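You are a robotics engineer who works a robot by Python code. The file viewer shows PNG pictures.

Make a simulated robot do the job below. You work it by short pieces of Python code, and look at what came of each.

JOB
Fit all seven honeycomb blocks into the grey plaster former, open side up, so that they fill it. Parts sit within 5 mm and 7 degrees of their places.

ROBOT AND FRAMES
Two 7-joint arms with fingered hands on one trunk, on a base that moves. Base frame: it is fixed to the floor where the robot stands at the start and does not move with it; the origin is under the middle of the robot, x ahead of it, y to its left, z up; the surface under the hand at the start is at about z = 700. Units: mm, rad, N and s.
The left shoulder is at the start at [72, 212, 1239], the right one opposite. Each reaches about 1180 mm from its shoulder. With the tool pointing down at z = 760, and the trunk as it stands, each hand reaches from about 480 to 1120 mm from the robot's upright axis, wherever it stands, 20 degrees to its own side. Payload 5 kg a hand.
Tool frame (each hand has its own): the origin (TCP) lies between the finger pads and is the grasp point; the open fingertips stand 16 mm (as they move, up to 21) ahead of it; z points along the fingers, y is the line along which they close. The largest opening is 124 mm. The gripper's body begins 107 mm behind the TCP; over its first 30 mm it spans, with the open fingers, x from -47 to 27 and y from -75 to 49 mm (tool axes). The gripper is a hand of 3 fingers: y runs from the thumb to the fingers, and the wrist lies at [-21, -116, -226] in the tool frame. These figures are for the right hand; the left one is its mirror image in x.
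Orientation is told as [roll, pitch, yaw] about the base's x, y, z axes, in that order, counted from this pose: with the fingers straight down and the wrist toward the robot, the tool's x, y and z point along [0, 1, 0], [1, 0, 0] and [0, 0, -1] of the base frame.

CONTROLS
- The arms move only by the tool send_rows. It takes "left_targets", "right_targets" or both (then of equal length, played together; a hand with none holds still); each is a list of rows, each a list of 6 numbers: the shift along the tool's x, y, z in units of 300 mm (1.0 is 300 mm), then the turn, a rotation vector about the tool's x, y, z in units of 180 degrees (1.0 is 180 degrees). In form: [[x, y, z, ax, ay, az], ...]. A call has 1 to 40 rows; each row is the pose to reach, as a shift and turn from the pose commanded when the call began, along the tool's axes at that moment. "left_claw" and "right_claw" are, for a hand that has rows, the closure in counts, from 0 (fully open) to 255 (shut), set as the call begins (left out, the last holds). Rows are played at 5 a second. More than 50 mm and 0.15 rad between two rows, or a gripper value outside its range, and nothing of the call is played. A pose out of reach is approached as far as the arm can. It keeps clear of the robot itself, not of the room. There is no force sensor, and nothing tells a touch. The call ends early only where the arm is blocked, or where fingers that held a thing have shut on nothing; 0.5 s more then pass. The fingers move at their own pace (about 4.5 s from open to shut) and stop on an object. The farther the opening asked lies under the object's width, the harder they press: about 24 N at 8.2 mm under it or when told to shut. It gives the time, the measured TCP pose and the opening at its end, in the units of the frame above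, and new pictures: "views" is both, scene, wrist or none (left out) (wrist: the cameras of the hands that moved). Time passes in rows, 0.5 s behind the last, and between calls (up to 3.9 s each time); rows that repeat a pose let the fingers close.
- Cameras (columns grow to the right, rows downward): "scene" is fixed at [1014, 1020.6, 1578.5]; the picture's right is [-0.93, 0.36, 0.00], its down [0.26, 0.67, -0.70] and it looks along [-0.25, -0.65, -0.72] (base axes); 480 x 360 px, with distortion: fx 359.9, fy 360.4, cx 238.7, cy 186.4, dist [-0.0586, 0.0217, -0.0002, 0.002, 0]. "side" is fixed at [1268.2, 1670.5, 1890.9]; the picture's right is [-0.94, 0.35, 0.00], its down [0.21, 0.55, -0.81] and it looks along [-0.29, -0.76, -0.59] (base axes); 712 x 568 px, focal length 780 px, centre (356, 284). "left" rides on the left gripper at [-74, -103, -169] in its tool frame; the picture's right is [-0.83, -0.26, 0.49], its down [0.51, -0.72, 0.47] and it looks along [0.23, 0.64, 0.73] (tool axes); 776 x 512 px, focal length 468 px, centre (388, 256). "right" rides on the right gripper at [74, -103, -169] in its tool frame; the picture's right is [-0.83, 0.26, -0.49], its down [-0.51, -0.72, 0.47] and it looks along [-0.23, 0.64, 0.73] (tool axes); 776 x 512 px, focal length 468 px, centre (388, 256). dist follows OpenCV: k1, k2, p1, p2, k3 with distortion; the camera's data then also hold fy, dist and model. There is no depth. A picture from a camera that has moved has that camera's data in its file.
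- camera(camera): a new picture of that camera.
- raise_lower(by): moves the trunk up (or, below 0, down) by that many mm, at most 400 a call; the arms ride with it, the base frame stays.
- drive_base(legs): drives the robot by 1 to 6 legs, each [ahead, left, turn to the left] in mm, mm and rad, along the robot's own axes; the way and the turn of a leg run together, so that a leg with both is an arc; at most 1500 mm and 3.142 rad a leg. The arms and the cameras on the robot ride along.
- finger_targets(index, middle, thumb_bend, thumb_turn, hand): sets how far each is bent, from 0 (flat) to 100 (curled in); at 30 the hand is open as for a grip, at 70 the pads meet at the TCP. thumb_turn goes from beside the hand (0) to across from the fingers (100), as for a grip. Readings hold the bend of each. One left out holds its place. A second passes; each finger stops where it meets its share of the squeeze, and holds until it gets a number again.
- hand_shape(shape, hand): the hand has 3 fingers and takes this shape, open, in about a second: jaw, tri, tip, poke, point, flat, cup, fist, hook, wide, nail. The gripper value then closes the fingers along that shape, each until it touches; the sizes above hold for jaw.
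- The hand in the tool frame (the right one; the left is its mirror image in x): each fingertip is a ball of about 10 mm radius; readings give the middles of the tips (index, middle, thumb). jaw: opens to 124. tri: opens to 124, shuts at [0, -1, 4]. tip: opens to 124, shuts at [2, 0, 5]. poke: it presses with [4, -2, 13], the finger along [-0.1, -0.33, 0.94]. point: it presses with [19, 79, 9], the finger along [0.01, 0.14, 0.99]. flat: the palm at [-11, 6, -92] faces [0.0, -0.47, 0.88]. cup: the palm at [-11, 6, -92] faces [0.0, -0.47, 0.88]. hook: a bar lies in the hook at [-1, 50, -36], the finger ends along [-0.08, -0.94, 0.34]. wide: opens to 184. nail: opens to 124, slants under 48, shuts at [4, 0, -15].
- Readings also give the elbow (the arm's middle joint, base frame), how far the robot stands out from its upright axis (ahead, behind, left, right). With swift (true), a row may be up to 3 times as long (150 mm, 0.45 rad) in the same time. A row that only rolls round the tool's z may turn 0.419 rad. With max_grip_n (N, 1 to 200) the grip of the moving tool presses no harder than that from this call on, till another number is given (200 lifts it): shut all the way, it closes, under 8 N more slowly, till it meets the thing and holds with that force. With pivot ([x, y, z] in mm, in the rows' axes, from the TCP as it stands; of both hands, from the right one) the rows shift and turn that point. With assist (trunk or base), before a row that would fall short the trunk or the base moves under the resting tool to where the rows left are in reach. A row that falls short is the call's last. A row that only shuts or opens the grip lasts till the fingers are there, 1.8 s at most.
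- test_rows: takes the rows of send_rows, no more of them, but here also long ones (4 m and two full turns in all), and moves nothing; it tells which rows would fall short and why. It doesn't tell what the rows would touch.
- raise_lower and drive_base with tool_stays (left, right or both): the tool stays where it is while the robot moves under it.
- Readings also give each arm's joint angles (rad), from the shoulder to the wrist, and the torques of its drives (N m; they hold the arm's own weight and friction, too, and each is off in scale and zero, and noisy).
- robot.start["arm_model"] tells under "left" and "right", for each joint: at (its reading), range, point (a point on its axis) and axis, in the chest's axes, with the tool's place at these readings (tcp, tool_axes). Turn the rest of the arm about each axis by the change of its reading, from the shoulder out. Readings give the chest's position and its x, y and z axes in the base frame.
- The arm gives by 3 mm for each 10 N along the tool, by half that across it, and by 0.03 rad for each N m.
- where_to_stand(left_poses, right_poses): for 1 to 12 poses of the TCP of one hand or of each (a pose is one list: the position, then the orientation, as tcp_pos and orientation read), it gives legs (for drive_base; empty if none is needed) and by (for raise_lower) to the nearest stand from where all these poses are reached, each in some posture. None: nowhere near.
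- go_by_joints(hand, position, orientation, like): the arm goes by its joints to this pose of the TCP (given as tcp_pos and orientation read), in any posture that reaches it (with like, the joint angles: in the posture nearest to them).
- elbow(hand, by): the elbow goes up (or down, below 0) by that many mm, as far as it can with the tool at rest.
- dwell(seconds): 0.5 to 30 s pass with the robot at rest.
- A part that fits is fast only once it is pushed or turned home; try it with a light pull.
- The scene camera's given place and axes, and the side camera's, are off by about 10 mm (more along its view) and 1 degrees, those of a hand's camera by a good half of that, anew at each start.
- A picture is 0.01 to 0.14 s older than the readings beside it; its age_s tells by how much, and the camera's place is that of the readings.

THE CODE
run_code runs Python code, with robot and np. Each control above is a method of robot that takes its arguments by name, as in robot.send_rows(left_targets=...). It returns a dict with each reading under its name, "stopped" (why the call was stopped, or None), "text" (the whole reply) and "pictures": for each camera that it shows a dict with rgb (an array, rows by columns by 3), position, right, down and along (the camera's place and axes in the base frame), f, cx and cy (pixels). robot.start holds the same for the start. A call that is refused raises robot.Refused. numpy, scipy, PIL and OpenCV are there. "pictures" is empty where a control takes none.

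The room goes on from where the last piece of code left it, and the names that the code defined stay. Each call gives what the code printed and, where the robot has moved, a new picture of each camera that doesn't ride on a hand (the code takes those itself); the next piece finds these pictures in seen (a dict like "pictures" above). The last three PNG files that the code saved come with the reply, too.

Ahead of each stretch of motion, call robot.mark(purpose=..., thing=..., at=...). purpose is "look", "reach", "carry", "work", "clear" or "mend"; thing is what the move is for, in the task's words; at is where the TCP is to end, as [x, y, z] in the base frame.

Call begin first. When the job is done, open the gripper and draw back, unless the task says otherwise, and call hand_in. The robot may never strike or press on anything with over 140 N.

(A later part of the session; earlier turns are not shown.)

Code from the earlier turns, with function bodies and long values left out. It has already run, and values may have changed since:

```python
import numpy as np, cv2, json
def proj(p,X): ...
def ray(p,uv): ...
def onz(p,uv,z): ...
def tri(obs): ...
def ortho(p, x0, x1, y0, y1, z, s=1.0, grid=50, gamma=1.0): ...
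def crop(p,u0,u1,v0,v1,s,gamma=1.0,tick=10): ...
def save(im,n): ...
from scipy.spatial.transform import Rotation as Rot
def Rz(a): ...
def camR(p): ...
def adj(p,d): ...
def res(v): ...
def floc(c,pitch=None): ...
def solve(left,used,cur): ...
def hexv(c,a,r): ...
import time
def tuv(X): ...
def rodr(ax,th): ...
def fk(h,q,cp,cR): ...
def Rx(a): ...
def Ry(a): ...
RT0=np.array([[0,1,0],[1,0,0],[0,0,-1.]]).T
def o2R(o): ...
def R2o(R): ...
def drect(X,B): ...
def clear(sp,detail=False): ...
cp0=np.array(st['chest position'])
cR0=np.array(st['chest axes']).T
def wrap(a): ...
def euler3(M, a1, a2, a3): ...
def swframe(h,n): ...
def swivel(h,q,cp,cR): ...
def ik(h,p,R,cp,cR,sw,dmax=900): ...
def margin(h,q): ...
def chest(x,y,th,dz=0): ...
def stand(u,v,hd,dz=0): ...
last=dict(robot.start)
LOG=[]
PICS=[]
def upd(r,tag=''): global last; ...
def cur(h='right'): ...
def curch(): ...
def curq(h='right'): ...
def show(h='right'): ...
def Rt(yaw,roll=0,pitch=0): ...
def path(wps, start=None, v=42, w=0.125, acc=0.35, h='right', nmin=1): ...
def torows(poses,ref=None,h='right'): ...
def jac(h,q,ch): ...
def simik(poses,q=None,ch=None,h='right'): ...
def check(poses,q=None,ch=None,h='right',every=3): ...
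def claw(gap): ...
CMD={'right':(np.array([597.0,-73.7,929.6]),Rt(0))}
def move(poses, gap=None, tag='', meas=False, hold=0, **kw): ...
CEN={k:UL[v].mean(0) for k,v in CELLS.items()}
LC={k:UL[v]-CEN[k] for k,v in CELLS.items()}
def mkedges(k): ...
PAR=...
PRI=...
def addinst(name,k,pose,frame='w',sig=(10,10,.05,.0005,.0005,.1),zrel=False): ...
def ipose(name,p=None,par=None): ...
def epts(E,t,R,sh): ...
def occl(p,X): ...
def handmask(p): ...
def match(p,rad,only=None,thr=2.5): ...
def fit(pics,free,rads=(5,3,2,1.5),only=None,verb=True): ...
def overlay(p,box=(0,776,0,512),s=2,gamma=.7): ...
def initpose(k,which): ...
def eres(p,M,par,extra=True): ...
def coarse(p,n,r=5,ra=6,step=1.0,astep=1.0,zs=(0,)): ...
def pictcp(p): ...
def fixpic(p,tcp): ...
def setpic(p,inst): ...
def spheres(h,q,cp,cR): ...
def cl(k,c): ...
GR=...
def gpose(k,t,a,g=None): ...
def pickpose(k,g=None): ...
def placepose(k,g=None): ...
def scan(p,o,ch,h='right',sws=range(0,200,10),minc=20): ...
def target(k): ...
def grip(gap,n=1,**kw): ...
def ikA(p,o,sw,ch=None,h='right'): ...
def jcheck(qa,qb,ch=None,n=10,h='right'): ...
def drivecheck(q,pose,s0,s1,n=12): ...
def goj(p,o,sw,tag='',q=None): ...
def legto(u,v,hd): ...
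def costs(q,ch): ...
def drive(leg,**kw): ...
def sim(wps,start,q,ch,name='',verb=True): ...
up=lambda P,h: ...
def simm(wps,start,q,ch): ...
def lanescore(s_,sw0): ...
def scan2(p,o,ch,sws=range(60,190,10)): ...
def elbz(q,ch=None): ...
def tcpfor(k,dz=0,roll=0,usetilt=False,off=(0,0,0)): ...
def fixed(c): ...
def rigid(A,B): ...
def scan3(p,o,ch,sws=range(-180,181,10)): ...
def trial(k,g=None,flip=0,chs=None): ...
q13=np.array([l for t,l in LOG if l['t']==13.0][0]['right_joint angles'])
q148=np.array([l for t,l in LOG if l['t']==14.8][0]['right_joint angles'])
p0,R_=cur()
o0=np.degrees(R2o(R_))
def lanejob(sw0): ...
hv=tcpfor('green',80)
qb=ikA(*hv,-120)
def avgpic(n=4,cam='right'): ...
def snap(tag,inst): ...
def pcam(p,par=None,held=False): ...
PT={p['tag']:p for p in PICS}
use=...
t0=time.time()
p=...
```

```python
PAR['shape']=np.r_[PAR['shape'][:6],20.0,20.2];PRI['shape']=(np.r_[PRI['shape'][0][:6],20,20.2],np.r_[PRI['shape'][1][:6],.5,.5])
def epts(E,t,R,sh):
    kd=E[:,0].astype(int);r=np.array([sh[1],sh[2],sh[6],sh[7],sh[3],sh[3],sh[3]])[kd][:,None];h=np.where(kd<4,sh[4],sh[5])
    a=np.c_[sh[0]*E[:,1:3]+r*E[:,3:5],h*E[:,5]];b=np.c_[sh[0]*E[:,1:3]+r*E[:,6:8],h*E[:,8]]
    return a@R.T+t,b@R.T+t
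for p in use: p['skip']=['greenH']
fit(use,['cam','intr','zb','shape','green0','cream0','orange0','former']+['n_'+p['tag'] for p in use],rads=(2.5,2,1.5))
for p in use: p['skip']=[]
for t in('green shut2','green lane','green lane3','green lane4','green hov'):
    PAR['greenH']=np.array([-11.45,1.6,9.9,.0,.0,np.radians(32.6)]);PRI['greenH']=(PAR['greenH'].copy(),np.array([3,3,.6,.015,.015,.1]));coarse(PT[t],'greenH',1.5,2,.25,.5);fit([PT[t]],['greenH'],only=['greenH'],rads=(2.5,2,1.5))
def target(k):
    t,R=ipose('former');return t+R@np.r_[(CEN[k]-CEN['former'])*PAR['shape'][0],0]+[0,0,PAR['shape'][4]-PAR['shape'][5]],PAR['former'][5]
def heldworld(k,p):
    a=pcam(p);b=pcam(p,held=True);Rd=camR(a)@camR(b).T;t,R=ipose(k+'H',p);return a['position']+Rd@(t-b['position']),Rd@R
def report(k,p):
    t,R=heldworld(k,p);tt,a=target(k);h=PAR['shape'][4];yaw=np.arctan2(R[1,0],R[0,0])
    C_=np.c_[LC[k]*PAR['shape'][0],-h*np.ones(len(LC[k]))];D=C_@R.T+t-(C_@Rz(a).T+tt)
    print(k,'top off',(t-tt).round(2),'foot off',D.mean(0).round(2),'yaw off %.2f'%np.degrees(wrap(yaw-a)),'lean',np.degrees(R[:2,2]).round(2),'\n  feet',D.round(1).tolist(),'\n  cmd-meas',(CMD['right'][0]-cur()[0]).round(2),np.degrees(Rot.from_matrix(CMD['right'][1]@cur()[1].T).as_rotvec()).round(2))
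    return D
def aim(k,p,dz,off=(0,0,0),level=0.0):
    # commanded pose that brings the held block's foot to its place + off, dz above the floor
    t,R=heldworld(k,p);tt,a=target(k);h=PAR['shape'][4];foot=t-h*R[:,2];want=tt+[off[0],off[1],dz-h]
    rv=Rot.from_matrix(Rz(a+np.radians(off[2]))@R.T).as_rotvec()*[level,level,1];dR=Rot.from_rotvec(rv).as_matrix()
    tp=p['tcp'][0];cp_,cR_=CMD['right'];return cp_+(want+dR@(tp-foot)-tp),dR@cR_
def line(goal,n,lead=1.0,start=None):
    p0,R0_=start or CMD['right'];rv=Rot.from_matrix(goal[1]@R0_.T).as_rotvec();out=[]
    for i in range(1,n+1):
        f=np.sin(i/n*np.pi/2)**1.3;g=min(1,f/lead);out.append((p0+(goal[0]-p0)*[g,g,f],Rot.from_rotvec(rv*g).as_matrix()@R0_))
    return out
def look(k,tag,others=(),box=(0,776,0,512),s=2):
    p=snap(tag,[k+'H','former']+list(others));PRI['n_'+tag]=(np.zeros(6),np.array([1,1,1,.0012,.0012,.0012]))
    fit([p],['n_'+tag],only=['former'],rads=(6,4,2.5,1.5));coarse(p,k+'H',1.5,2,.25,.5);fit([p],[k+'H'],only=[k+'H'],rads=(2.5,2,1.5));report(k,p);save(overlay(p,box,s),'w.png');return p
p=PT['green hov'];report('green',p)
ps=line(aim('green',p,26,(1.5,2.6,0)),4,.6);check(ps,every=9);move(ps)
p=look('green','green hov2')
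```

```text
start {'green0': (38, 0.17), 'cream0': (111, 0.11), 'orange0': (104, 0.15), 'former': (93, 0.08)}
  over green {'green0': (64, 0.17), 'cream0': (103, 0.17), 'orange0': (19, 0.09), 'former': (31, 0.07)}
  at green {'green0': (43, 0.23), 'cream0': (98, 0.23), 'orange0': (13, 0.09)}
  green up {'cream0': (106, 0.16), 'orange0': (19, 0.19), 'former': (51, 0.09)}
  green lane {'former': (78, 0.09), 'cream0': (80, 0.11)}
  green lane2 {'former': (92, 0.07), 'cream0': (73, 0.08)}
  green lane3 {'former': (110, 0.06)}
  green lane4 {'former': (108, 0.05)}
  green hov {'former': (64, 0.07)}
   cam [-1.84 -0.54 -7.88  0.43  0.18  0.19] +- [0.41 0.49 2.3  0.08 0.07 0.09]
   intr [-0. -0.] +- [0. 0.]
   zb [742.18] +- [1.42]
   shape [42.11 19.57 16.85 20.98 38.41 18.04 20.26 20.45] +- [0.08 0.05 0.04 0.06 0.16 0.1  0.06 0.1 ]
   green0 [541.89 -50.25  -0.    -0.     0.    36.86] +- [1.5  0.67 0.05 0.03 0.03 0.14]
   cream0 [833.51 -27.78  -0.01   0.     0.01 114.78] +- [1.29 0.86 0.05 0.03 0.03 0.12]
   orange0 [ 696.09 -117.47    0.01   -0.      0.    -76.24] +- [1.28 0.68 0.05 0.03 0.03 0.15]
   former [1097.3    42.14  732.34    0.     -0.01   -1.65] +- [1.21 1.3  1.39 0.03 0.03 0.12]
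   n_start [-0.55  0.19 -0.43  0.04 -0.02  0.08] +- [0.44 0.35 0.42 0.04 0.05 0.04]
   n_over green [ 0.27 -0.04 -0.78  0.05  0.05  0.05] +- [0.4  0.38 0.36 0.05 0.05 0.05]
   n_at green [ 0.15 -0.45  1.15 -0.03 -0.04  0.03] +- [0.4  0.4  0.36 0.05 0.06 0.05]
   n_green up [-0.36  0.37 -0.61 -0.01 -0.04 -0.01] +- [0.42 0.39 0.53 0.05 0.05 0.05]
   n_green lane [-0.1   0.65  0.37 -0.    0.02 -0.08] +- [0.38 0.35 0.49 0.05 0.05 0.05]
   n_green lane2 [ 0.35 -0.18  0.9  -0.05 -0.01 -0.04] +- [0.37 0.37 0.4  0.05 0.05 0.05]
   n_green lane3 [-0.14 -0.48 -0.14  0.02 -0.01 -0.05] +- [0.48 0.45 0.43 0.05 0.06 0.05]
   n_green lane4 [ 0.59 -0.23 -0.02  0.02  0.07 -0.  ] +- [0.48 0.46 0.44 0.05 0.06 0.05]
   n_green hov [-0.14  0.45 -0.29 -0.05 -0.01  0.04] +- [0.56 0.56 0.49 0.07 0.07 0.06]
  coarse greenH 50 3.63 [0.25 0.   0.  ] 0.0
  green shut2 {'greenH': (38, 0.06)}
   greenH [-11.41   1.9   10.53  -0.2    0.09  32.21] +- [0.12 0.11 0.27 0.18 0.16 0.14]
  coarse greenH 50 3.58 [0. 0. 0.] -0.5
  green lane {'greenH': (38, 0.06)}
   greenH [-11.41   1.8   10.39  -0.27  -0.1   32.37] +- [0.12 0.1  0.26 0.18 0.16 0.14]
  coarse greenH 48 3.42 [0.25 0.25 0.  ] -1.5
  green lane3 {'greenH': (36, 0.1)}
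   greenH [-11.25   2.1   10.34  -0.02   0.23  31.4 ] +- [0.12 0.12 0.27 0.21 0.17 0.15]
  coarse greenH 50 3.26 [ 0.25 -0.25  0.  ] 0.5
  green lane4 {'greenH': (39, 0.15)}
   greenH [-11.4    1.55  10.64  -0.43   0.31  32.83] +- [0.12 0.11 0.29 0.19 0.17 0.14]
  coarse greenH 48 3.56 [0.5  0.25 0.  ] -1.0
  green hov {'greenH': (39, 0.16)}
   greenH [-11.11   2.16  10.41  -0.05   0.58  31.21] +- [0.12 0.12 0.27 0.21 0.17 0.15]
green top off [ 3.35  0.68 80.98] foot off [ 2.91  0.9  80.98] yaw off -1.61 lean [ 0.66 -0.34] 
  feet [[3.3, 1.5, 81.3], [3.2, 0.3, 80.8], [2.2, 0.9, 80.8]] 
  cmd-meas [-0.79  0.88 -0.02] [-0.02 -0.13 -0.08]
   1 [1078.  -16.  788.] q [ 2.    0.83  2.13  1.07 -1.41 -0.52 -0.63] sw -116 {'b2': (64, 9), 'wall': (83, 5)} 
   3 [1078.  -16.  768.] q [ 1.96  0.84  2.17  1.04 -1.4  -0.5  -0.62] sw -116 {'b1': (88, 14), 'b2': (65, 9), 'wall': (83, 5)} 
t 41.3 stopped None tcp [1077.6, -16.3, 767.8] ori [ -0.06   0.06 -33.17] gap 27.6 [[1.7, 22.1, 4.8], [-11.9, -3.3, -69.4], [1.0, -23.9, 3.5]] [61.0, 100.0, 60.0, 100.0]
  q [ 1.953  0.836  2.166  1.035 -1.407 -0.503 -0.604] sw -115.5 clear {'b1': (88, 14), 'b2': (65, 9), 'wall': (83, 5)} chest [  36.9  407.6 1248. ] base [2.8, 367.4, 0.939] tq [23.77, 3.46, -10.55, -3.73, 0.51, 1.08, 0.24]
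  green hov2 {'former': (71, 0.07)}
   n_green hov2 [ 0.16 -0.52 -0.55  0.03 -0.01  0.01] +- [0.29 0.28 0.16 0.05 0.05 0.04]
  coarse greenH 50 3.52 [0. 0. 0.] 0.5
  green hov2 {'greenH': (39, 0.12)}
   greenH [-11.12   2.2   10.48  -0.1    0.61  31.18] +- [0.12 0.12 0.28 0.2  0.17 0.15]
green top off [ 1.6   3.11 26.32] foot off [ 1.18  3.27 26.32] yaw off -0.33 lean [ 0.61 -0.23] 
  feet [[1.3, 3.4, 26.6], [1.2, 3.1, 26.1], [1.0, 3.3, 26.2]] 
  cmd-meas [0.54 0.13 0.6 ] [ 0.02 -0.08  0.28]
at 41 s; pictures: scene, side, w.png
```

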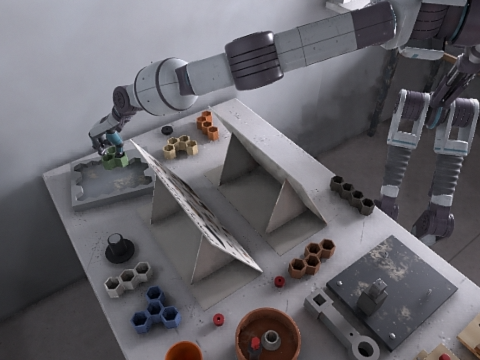

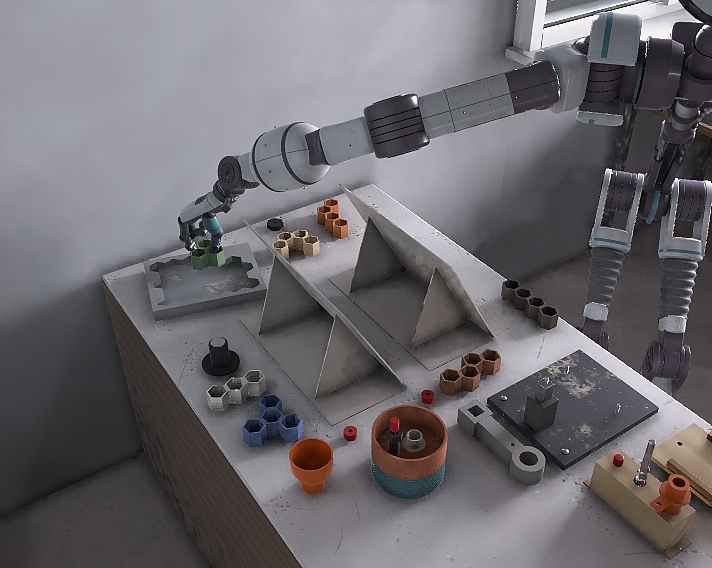

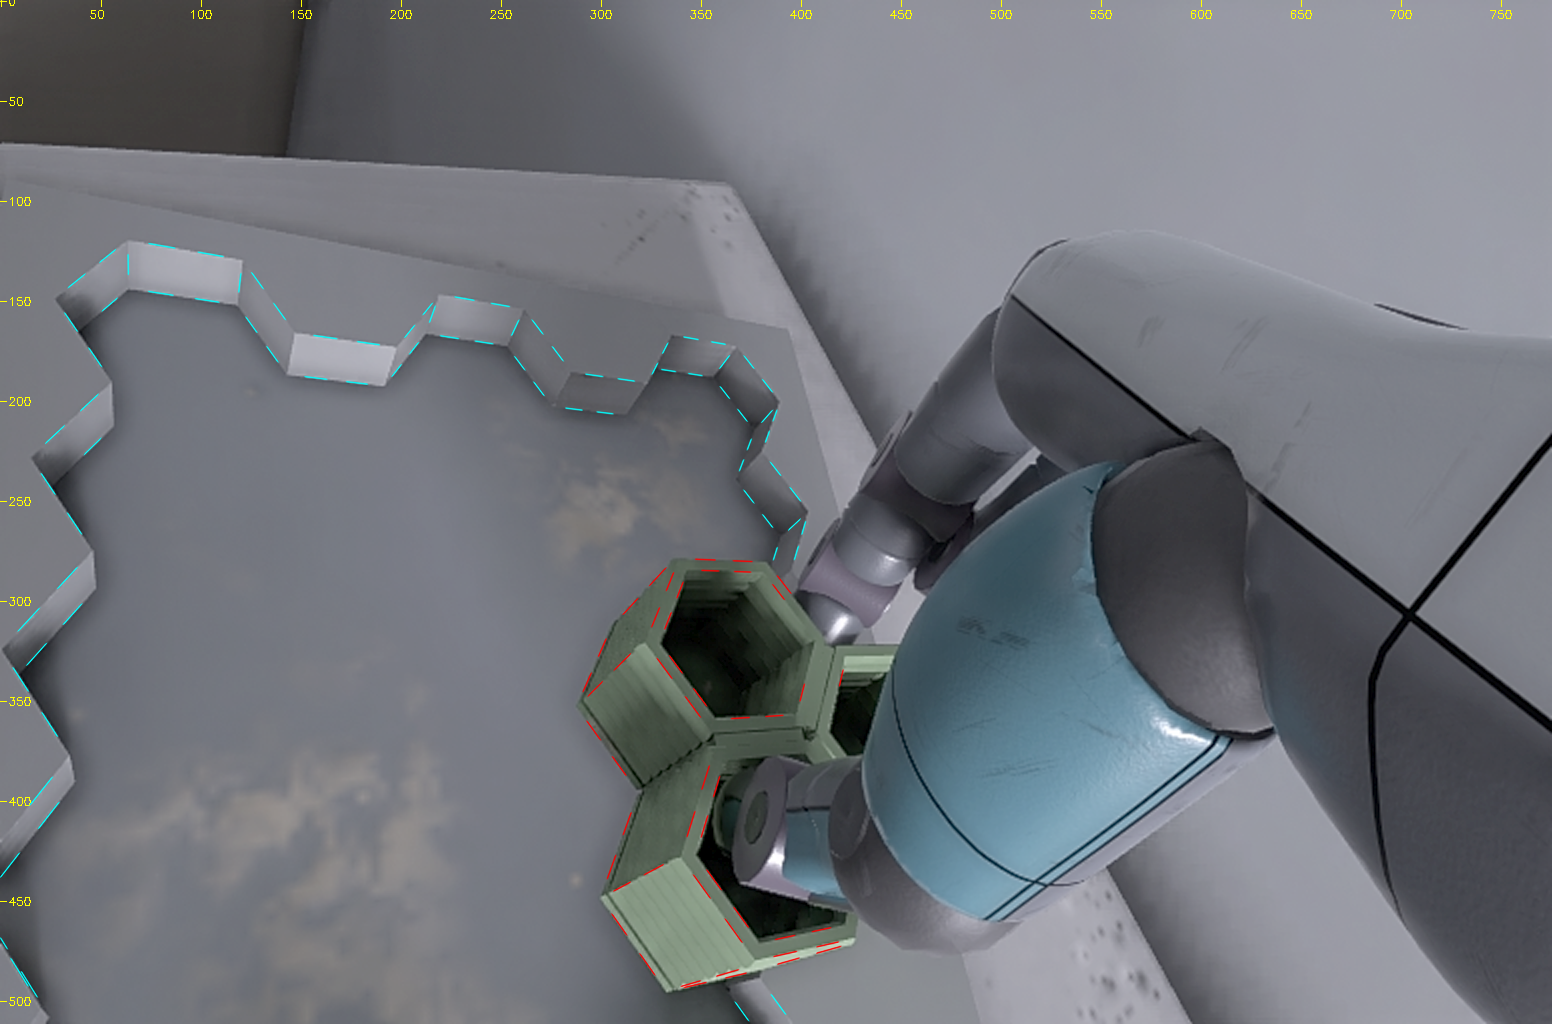

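```python
a=aim('green',p,12,(1.3,2.4,0));b=aim('green',p,0.0,(-0.2,-0.4,0))
ps=[((CMD['right'][0]+a[0])/2,a[1]),a]+line(b,3,.8,start=a)
move(ps)
p=look('green','green in')
```

```text
t 42.5 stopped None tcp [1077.1, -19.4, 743.7] ori [  0.     0.06 -32.66] gap 27.2 [[1.7, 22.1, 4.8], [-11.9, -3.3, -69.4], [0.5, -23.1, 3.5]] [61.0, 100.0, 60.0, 100.0]
  q [ 1.89   0.852  2.215  0.995 -1.379 -0.489 -0.618] sw -114.8 clear {'b1': (69, 14), 'b2': (71, 9), 'wall': (79, 5)} chest [  36.2  408.  1248. ] base [2.8, 367.4, 0.939] tq [21.11, 6.2, -9.75, -3.3, 0.39, 0.72, 0.17]
  green in {'former': (69, 0.06)}
   n_green in [ 0.16  0.32 -0.56  0.02  0.04  0.02] +- [0.29 0.26 0.16 0.05 0.06 0.04]
  coarse greenH 46 3.41 [ 0.   -0.25  0.  ] 0.5
  green in {'greenH': (35, 0.13)}
   greenH [-11.25   1.91  10.34  -0.17   0.2   31.48] +- [0.13 0.13 0.31 0.22 0.18 0.15]
green top off [-0.04 -0.4   1.78] foot off [-0.23 -0.42  1.78] yaw off 0.46 lean [0.28 0.04] 
  feet [[-0.3, -0.6, 1.9], [-0.3, -0.3, 1.7], [-0.0, -0.4, 1.8]] 
  cmd-meas [-0.29 -0.39 -1.63] [-0.03 -0.05  0.09]
at 43 s; pictures: scene, side, w.png
```

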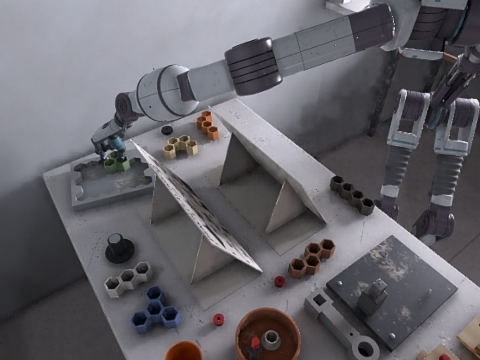

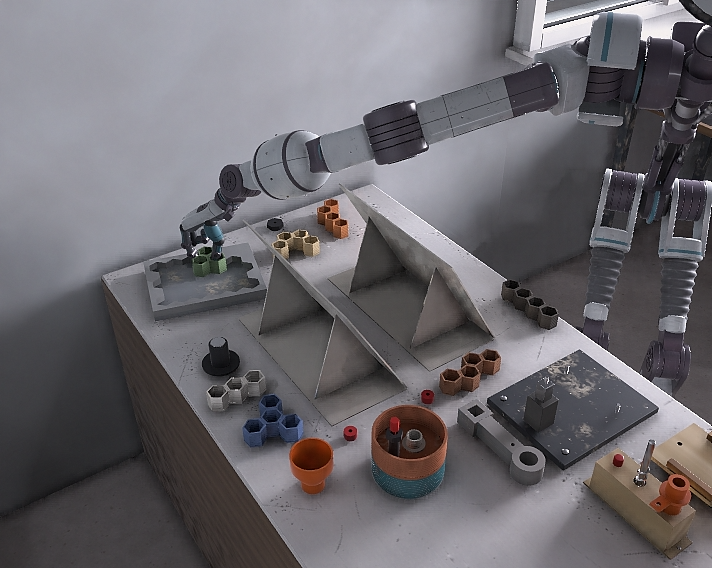

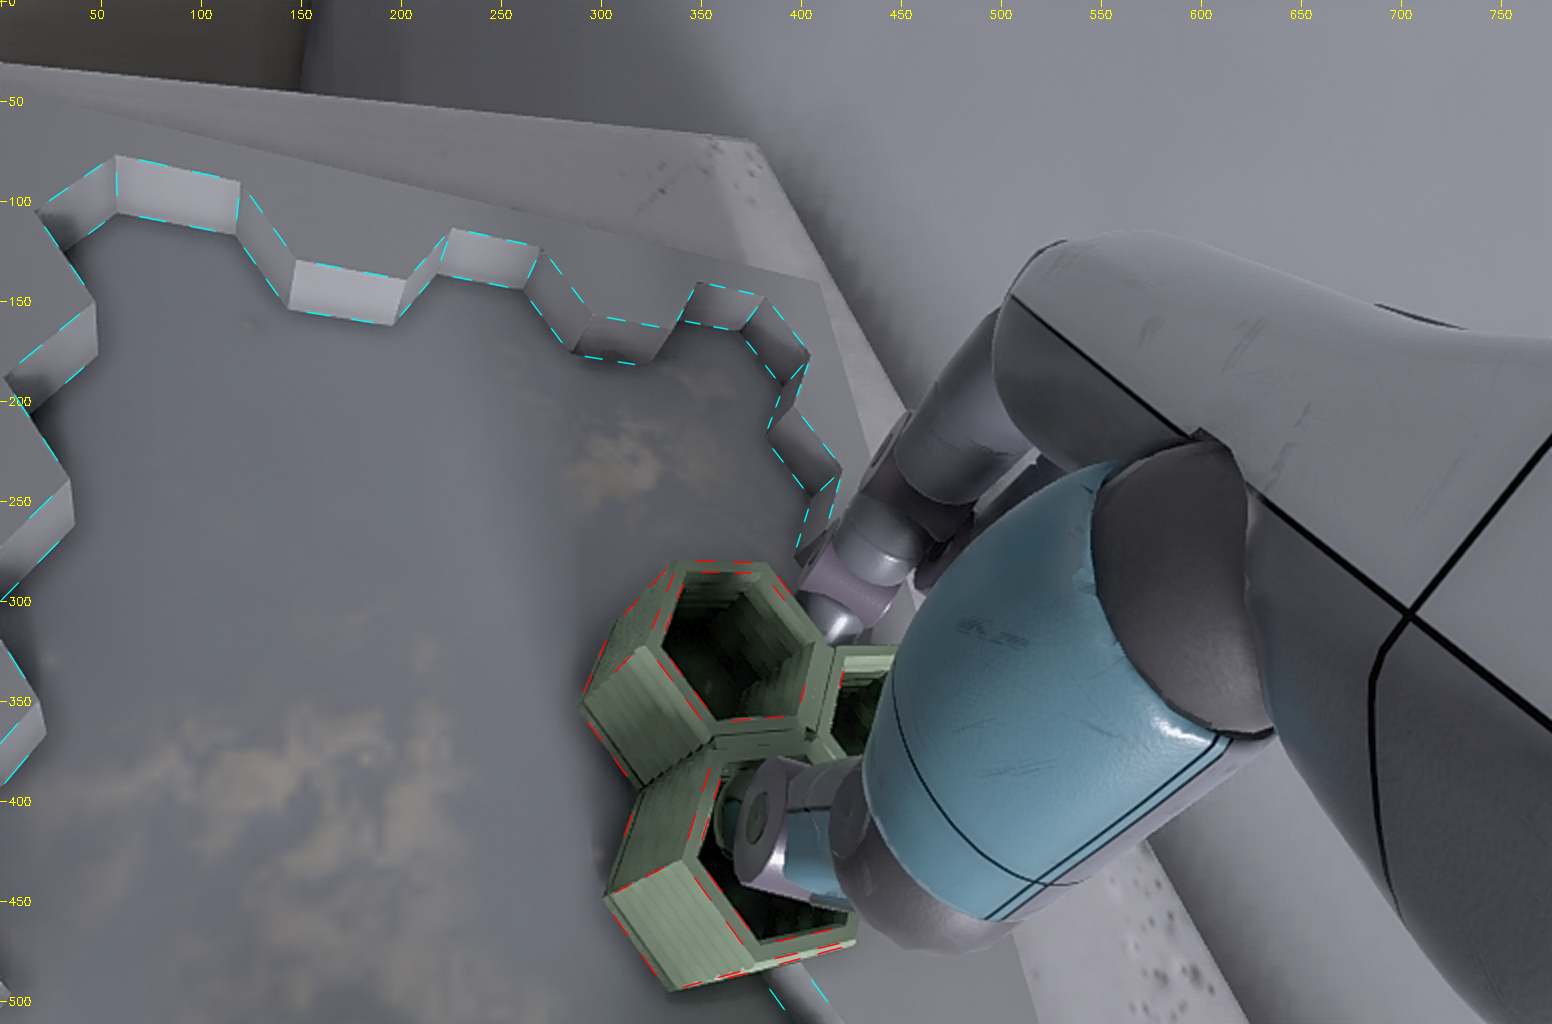

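```python
HB=40.1
def target(k):
    t,R=ipose('former');return t+R@np.r_[(CEN[k]-CEN['former'])*PAR['shape'][0],0]+[0,0,HB-PAR['shape'][5]],PAR['former'][5]
def placed(k):
    t,a=target(k);addinst(k+'P',k,[*t,0,0,a],sig=(3,3,.3,.002,.002,.05))
def prep(names):
    for k in names:
        t,a=target(k);v=PAR[k+'P'];print('   placed',k,(v[:3]-t).round(2),np.degrees(v[3:]-[0,0,a]).round(2))
def mkgrip(th,ix,roll=0,depth=9):
    th,ix=np.array(th,float),np.array(ix,float);d=ix-th;L=np.linalg.norm(d);d/=L
    return dict(mid=(th+ix)/2,yaw=np.degrees(np.arctan2(d[1],d[0])),roll=roll,w=L-20,depth=depth)
def gpose(k,t,a,g=None):
    g=g or GR[k]
    if not isinstance(g,dict): g=dict(mid=g[0],yaw=g[1],roll=g[2],depth=9)
    o=np.array([g['roll'],0,np.degrees(a)+g['yaw']]);R=o2R(np.radians(o))
    return np.r_[t[:2]+Rz(a)[:2,:2]@g['mid'],t[2]-g['depth']-4]-R@[1.8,-2.0,4],o
c13=cl('orange',13);GR['orange']=mkgrip(c13+[6.85,-3.0],c13+[72.4,-5.3]);print(GR['orange'])
robot.mark(purpose='clear',thing='green honeycomb block',at=(cur()[0]+[0,0,50]).tolist())
grip(45)
placed('green');p=snap('green rel',['greenP','former']);fit([p],['n_green rel'],only=['former'],rads=(4,2.5,1.5));fit([p],['greenP'],only=['greenP'],rads=(3,2,1.5));prep(['green'])
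a=pickpose('orange');g=(CMD['right'][0],np.degrees(R2o(CMD['right'][1])))
w=[up(g,22),up(g,48),([980,-45,835],[0,0,-42]),([800,-120,835],[0,0,-68]),up(a,55)]
st_,q=sim(w,CMD['right'],curq(),curch(),'to orange');sim([a],st_,q,curch(),'down');ps=path(w,start=CMD['right']);print(np.array([x[0] for x in ps]).round(0))
```

```text
{'mid': array([23.833,  4.967]), 'yaw': np.float64(-2.0095538130211383), 'roll': 0, 'w': np.float64(45.590338465356325), 'depth': 9}
t 43.9 stopped None tcp [1075.9, -20.2, 741.4] ori [  0.     0.17 -32.66] gap 45.7 [[1.0, 32.5, 4.9], [-12.0, -4.7, -58.3], [0.0, -33.4, 3.3]] [54.0, 94.0, 55.0, 100.0]
  q [ 1.887  0.852  2.218  0.991 -1.381 -0.489 -0.614] sw -114.8 clear {'b1': (69, 14), 'b2': (71, 9), 'wall': (80, 5)} chest [  36.6  407.8 1248. ] base [2.8, 367.4, 0.939] tq [22.56, 6.71, -10.1, -3.77, 0.3, 0.76, 0.3]
  green rel {'former': (69, 0.07)}
   n_green rel [-0.5  -0.57 -0.56  0.08  0.02  0.02] +- [0.31 0.28 0.16 0.06 0.06 0.04]
  green rel {'greenP': (41, 0.13)}
   greenP [1067.85  -11.37  754.54   -0.01    0.01   -1.14] +- [0.08 0.12 0.21 0.1  0.1  0.14]
   placed green [-0.35 -0.09  0.16] [-0.01  0.01  0.51]
to orange     n=13 sw -116..-112->-112 j2 0.72..0.84 j4min 1.03 marg j3:0.38 dq 0.14 {'wall': (36, 5, 'r9')} [ 2.1   0.77  2.07  1.89 -0.92 -0.49 -0.77] 
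down          n=3 sw -112..-112->-112 j2 0.78..0.79 j4min 1.83 marg j3:0.36 dq 0.06 {'b1': (25, 13, 'r2'), 'wall': (38, 5, 'r0')} [ 1.98  0.79  2.21  1.83 -0.82 -0.46 -0.81] 
[[1077.  -20.  760.]
 [1076.  -20.  794.]
 [1046.  -27.  819.]
 [1009.  -37.  831.]
 [ 970.  -48.  835.]
 [ 933.  -63.  835.]
 [ 896.  -80.  835.]
 [ 860.  -97.  835.]
 [ 822. -113.  835.]
 [ 784. -124.  833.]
 [ 748. -133.  817.]
 [ 720. -139.  798.]
 [ 705. -142.  788.]]
at 44 s; pictures: scene, side
```

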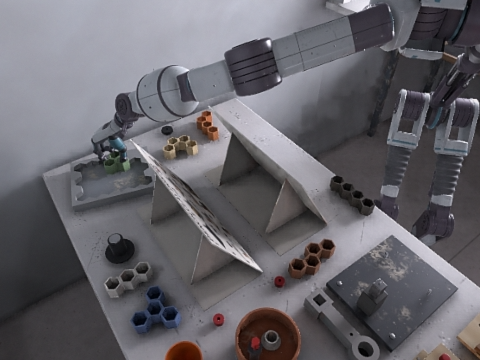

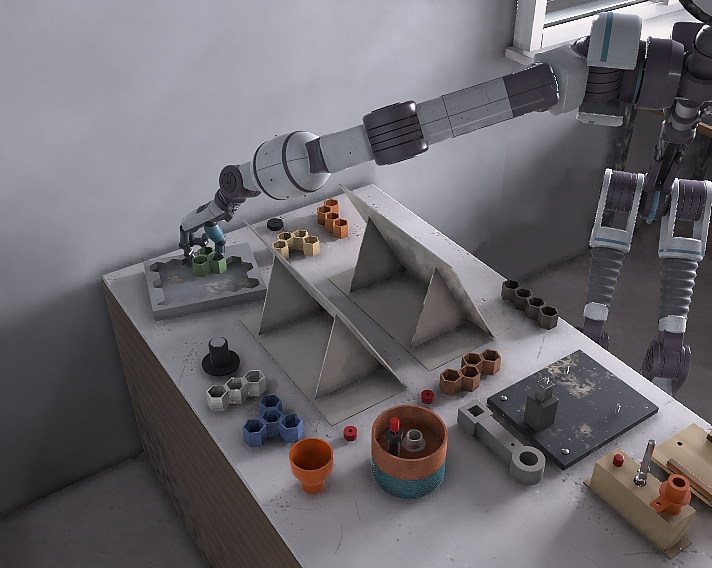

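```python
robot.mark(purpose='reach',thing='orange honeycomb block',at=a[0].tolist())
move(ps,gap=59)
def lookpick(k,tag,others=()):
    p=snap(tag,[k+'0']+list(others));v0=PAR[k+'0'].copy();coarse(p,k+'0',7,4,.5,1);fit([p],[k+'0'],only=[k+'0'],rads=(2.5,2,1.5));print('   moved',(PAR[k+'0']-v0).round(3));save(overlay(p),'w.png');return p
p=lookpick('orange','over orange')
```

```text
t 46.9 stopped None tcp [704.0, -141.4, 790.0] ori [  0.17  -0.29 -78.04] gap 58.8 [[-0.3, 39.0, 5.4], [-13.3, -4.1, -56.6], [0.5, -39.2, 4.2]] [50.0, 93.0, 51.0, 100.0]
  q [ 2.093  0.768  2.073  1.897 -0.906 -0.501 -0.777] sw -111.8 clear {'b1': (65, 13), 'wall': (38, 5)} chest [  36.6  407.8 1247.5] base [2.8, 367.4, 0.939] tq [15.17, -0.48, -12.34, 2.18, 0.49, 0.81, 0.33]
  coarse orange0 59 3.72 [1.5 0.5 0. ] 0.0
  over orange {'orange0': (59, 0.26)}
   orange0 [ 697.66 -117.12    0.02   -0.     -0.    -76.12] +- [0.06 0.08 0.05 0.03 0.03 0.1 ]
   moved [ 1.57   0.348  0.01  -0.    -0.     0.002]
at 47 s; pictures: scene, side, w.png
```

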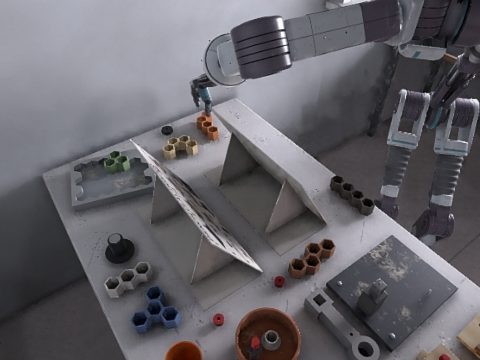

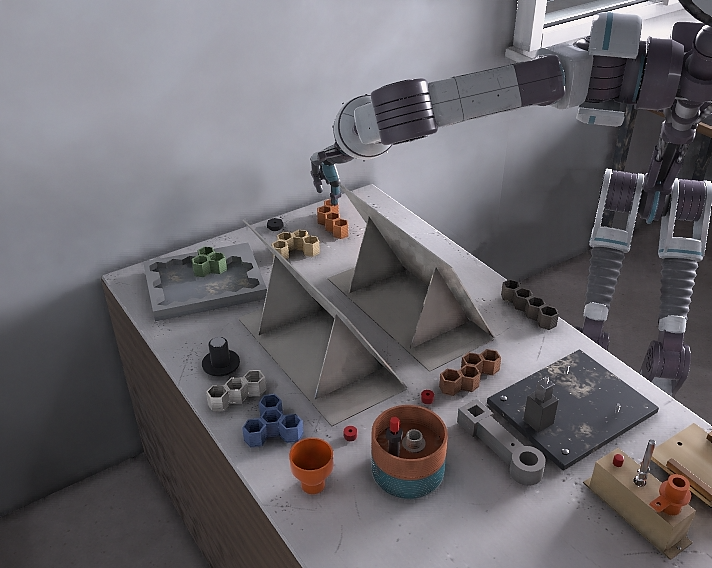

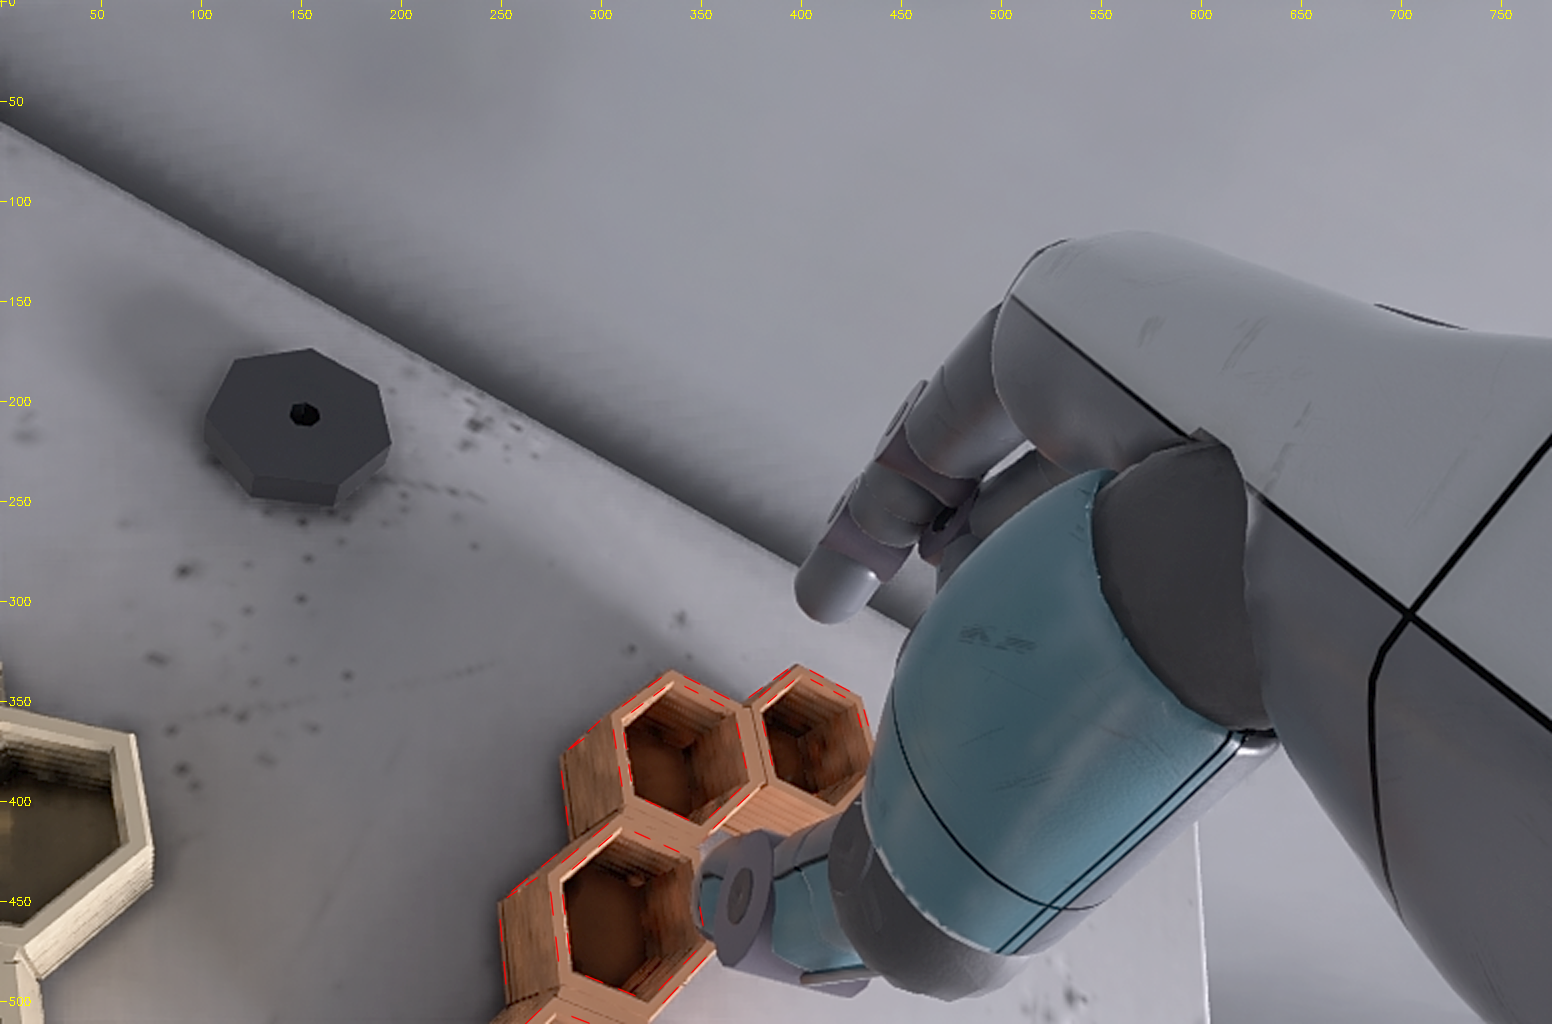

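```python
def descend(k,n=4):
    a=pickpose(k);ps=line((a[0],o2R(np.radians(a[1]))),n,.55,start=cur());check(ps,every=9);move(ps,meas=True)
def take(k,n=5,roll=0):
    grip(0,n=n)
    t,R=ipose(k+'0');tp,tR=cur();H=tR@RT0.T;Rh=H.T@R;yaw=np.arctan2(Rh[1,0]-Rh[0,1],Rh[0,0]+Rh[1,1]);rv=Rot.from_matrix(Rh@Rz(-yaw)).as_rotvec()
    addinst(k+'H',k,[*(H.T@(t+[0,0,.8]-tp)),rv[0],rv[1],yaw],frame='t',sig=(3,3,.8,.03,.03,.1))
    p=snap(k+' shut',[k+'H']);coarse(p,k+'H',4,5,.5,1);fit([p],[k+'H'],rads=(3,2,1.5));save(overlay(p),'w.png');return p
descend('orange');p=take('orange')
```

```text
3 [ 707. -141.  733.] q [ 1.99  0.79  2.2   1.83 -0.82 -0.46 -0.8 ] sw -112 {'b1': (24, 13), 'wall': (38, 5), 'table': (84, 6)} 
t 48.1 stopped None tcp [708.0, -141.8, 732.0] ori [ -0.34   0.06 -78.5 ] gap 58.5 [[-0.3, 39.0, 5.4], [-13.3, -4.1, -56.6], [0.5, -39.2, 4.2]] [50.0, 93.0, 51.0, 100.0]
  q [ 2.     0.801  2.208  1.815 -0.834 -0.44  -0.799] sw -112.8 clear {'b1': (23, 13), 'wall': (37, 5), 'table': (82, 6)} chest [  36.7  407.7 1247.8] base [2.8, 367.4, 0.939] tq [13.93, 1.8, -12.02, 3.76, 0.53, 0.73, 0.15]
t 50.4 stopped None tcp [708.1, -141.5, 732.0] ori [ -0.34   0.06 -78.5 ] gap 39.5 [[1.3, 28.7, 5.1], [-11.6, -3.1, -71.5], [0.0, -33.4, 4.4]] [57.0, 100.0, 57.0, 100.0]
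  q [ 2.     0.799  2.208  1.817 -0.834 -0.44  -0.799] sw -112.8 clear {'b1': (23, 13), 'wall': (38, 5), 'table': (82, 6)} chest [  36.6  407.9 1247.7] base [2.8, 367.4, 0.939] tq [13.79, 2.16, -12.61, 4.09, 0.59, 0.8, 0.19]
  coarse orangeH 37 3.22 [-0.5  1.   0. ] 1.0
  orange shut {'orangeH': (32, 0.19)}
   orangeH [-26.68  -4.18  11.04   0.5   -0.42   3.4 ] +- [0.17 0.16 0.42 0.21 0.27 0.18]
at 50 s; pictures: scene, side, w.png
```

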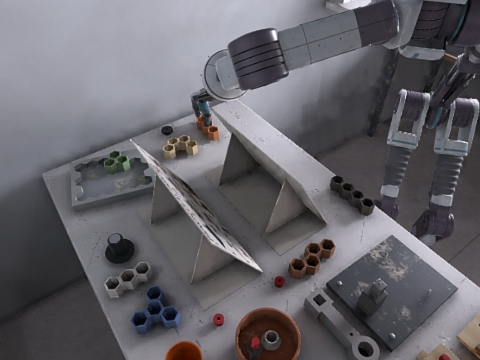

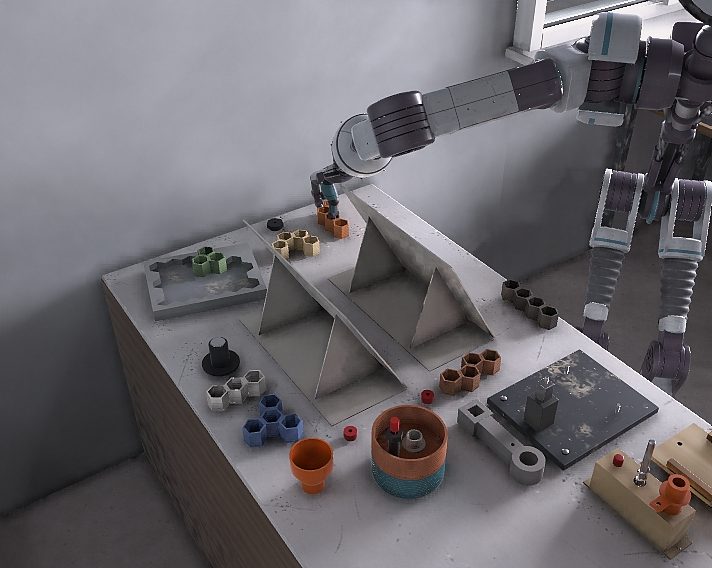

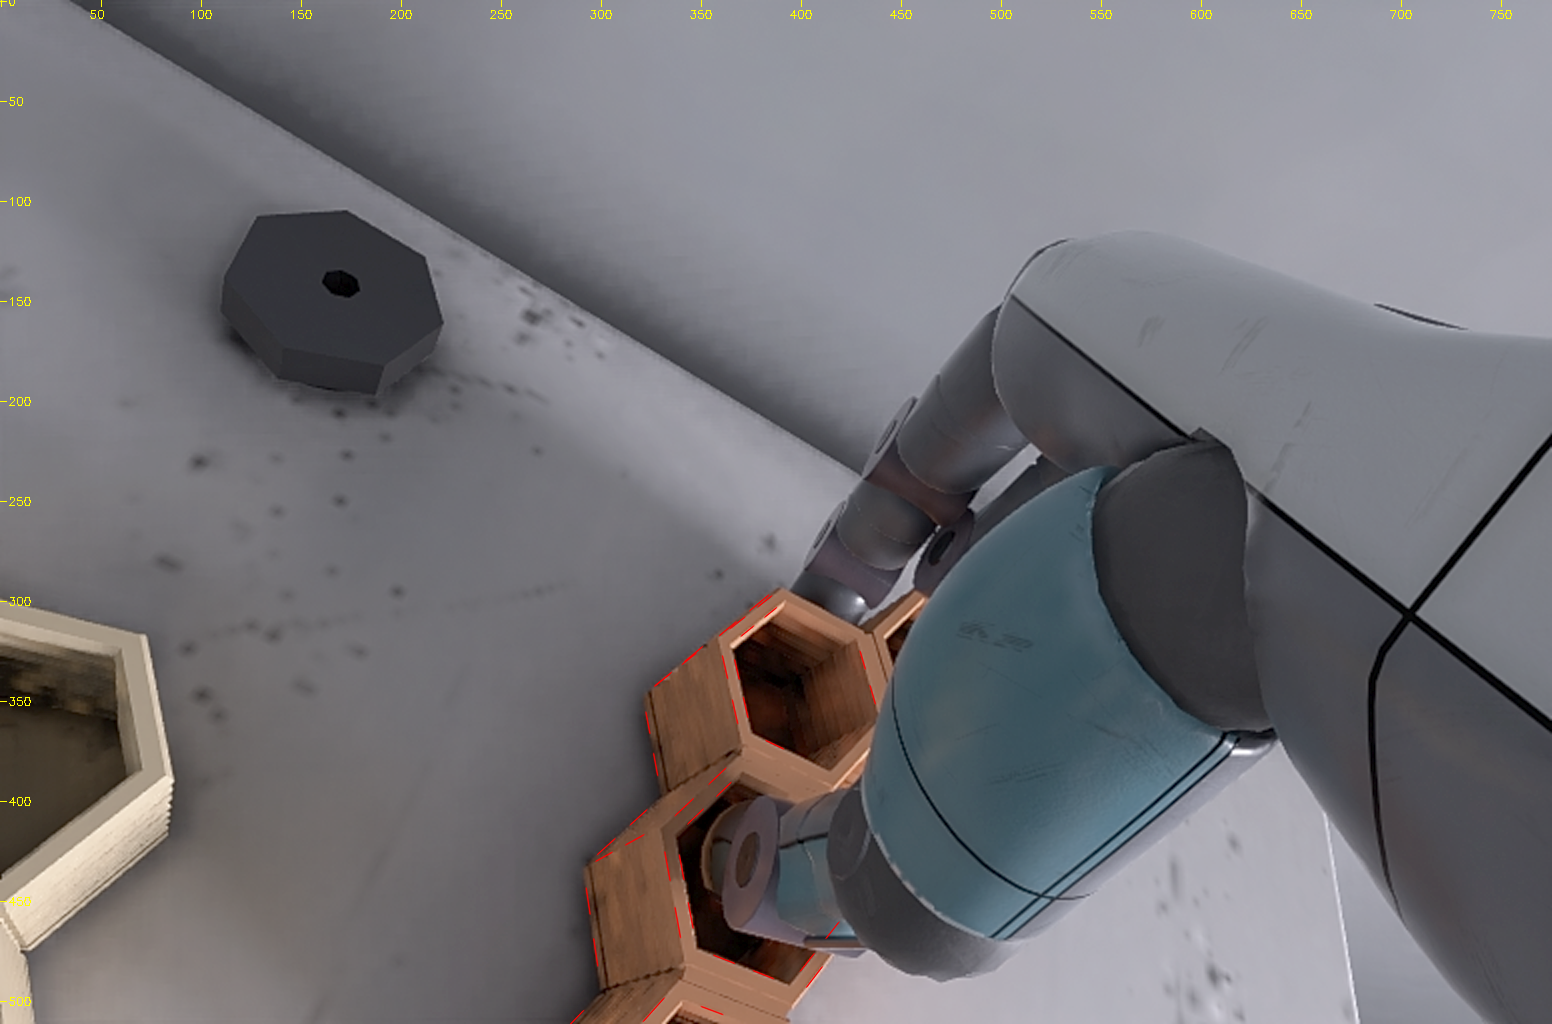

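```python
def here(): return (CMD['right'][0].copy(),np.degrees(R2o(CMD['right'][1])))
robot.mark(purpose='carry',thing='orange honeycomb block',at=tcpfor('orange')[0].tolist())
g=here();hv=tcpfor('orange',55,off=(1.5,2.6,0))
w=[up(g,18),up(g,50),([800,-110,825],[0,0,-62]),([1000,-10,840],[0,0,-22]),up(hv,25),hv]
sim(w,CMD['right'],curq(),curch(),'carry');ps=path(w,start=CMD['right'],acc=.25);print(np.array([x[0] for x in ps]).round(0))
```

```text
carry         n=15 sw -114..-108->-108 j2 0.68..0.85 j4min 0.94 marg j3:0.40 dq 0.15 {'b1': (37, 13, 'r0'), 'wall': (37, 5, 'r0'), 'b2': (53, 9, 'r14')} [ 1.9   0.85  2.07  0.94 -1.12 -0.8  -1.1 ] 
[[ 708. -142.  747.]
 [ 708. -142.  777.]
 [ 731. -134.  805.]
 [ 769. -121.  818.]
 [ 807. -107.  826.]
 [ 843.  -91.  831.]
 [ 877.  -73.  834.]
 [ 910.  -55.  837.]
 [ 945.  -36.  839.]
 [ 982.  -18.  840.]
 [1020.   -2.  840.]
 [1059.   13.  837.]
 [1097.   26.  832.]
 [1114.   32.  814.]
 [1114.   32.  798.]]
at 50 s; pictures: none, as the robot has not moved
```

```python
move(ps)
p=look('orange','orange hov',['greenP'])
```

```text
t 53.9 stopped None tcp [1112.5, 32.5, 798.5] ori [ 0.   -0.06 -4.98] gap 37.3 [[1.3, 28.6, 5.6], [-11.9, -2.7, -71.2], [-0.9, -32.4, 4.3]] [57.0, 100.0, 57.0, 100.0]
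  q [ 1.897  0.85   2.075  0.935 -1.114 -0.794 -1.101] sw -108.1 clear {'b2': (53, 9)} chest [  36.7  407.9 1248.1] base [2.8, 367.4, 0.939] tq [24.23, 6.19, -10.21, -2.15, 0.94, 0.56, 0.29]
  orange hov {'former': (50, 0.07)}
   n_orange hov [-1.22 -1.88  0.94  0.02 -0.01  0.04] +- [0.33 0.32 0.29 0.06 0.06 0.05]
  coarse orangeH 38 3.41 [ 0.25 -0.25  0.  ] 0.0
  orange hov {'orangeH': (32, 0.13)}
   orangeH [-26.7   -4.29  11.31   0.91  -0.6    2.92] +- [0.19 0.16 0.45 0.19 0.24 0.15]
orange top off [ 2.22  4.47 54.97] foot off [ 2.73  5.06 54.98] yaw off -0.43 lean [-0.76 -0.88] 
  feet [[2.8, 5.5, 54.4], [2.8, 5.2, 54.9], [2.8, 4.9, 55.5], [2.5, 4.7, 55.1]] 
  cmd-meas [ 1.08 -0.33 -0.14] [ 0.01  0.06 -0.07]
at 54 s; pictures: scene, side, w.png
```

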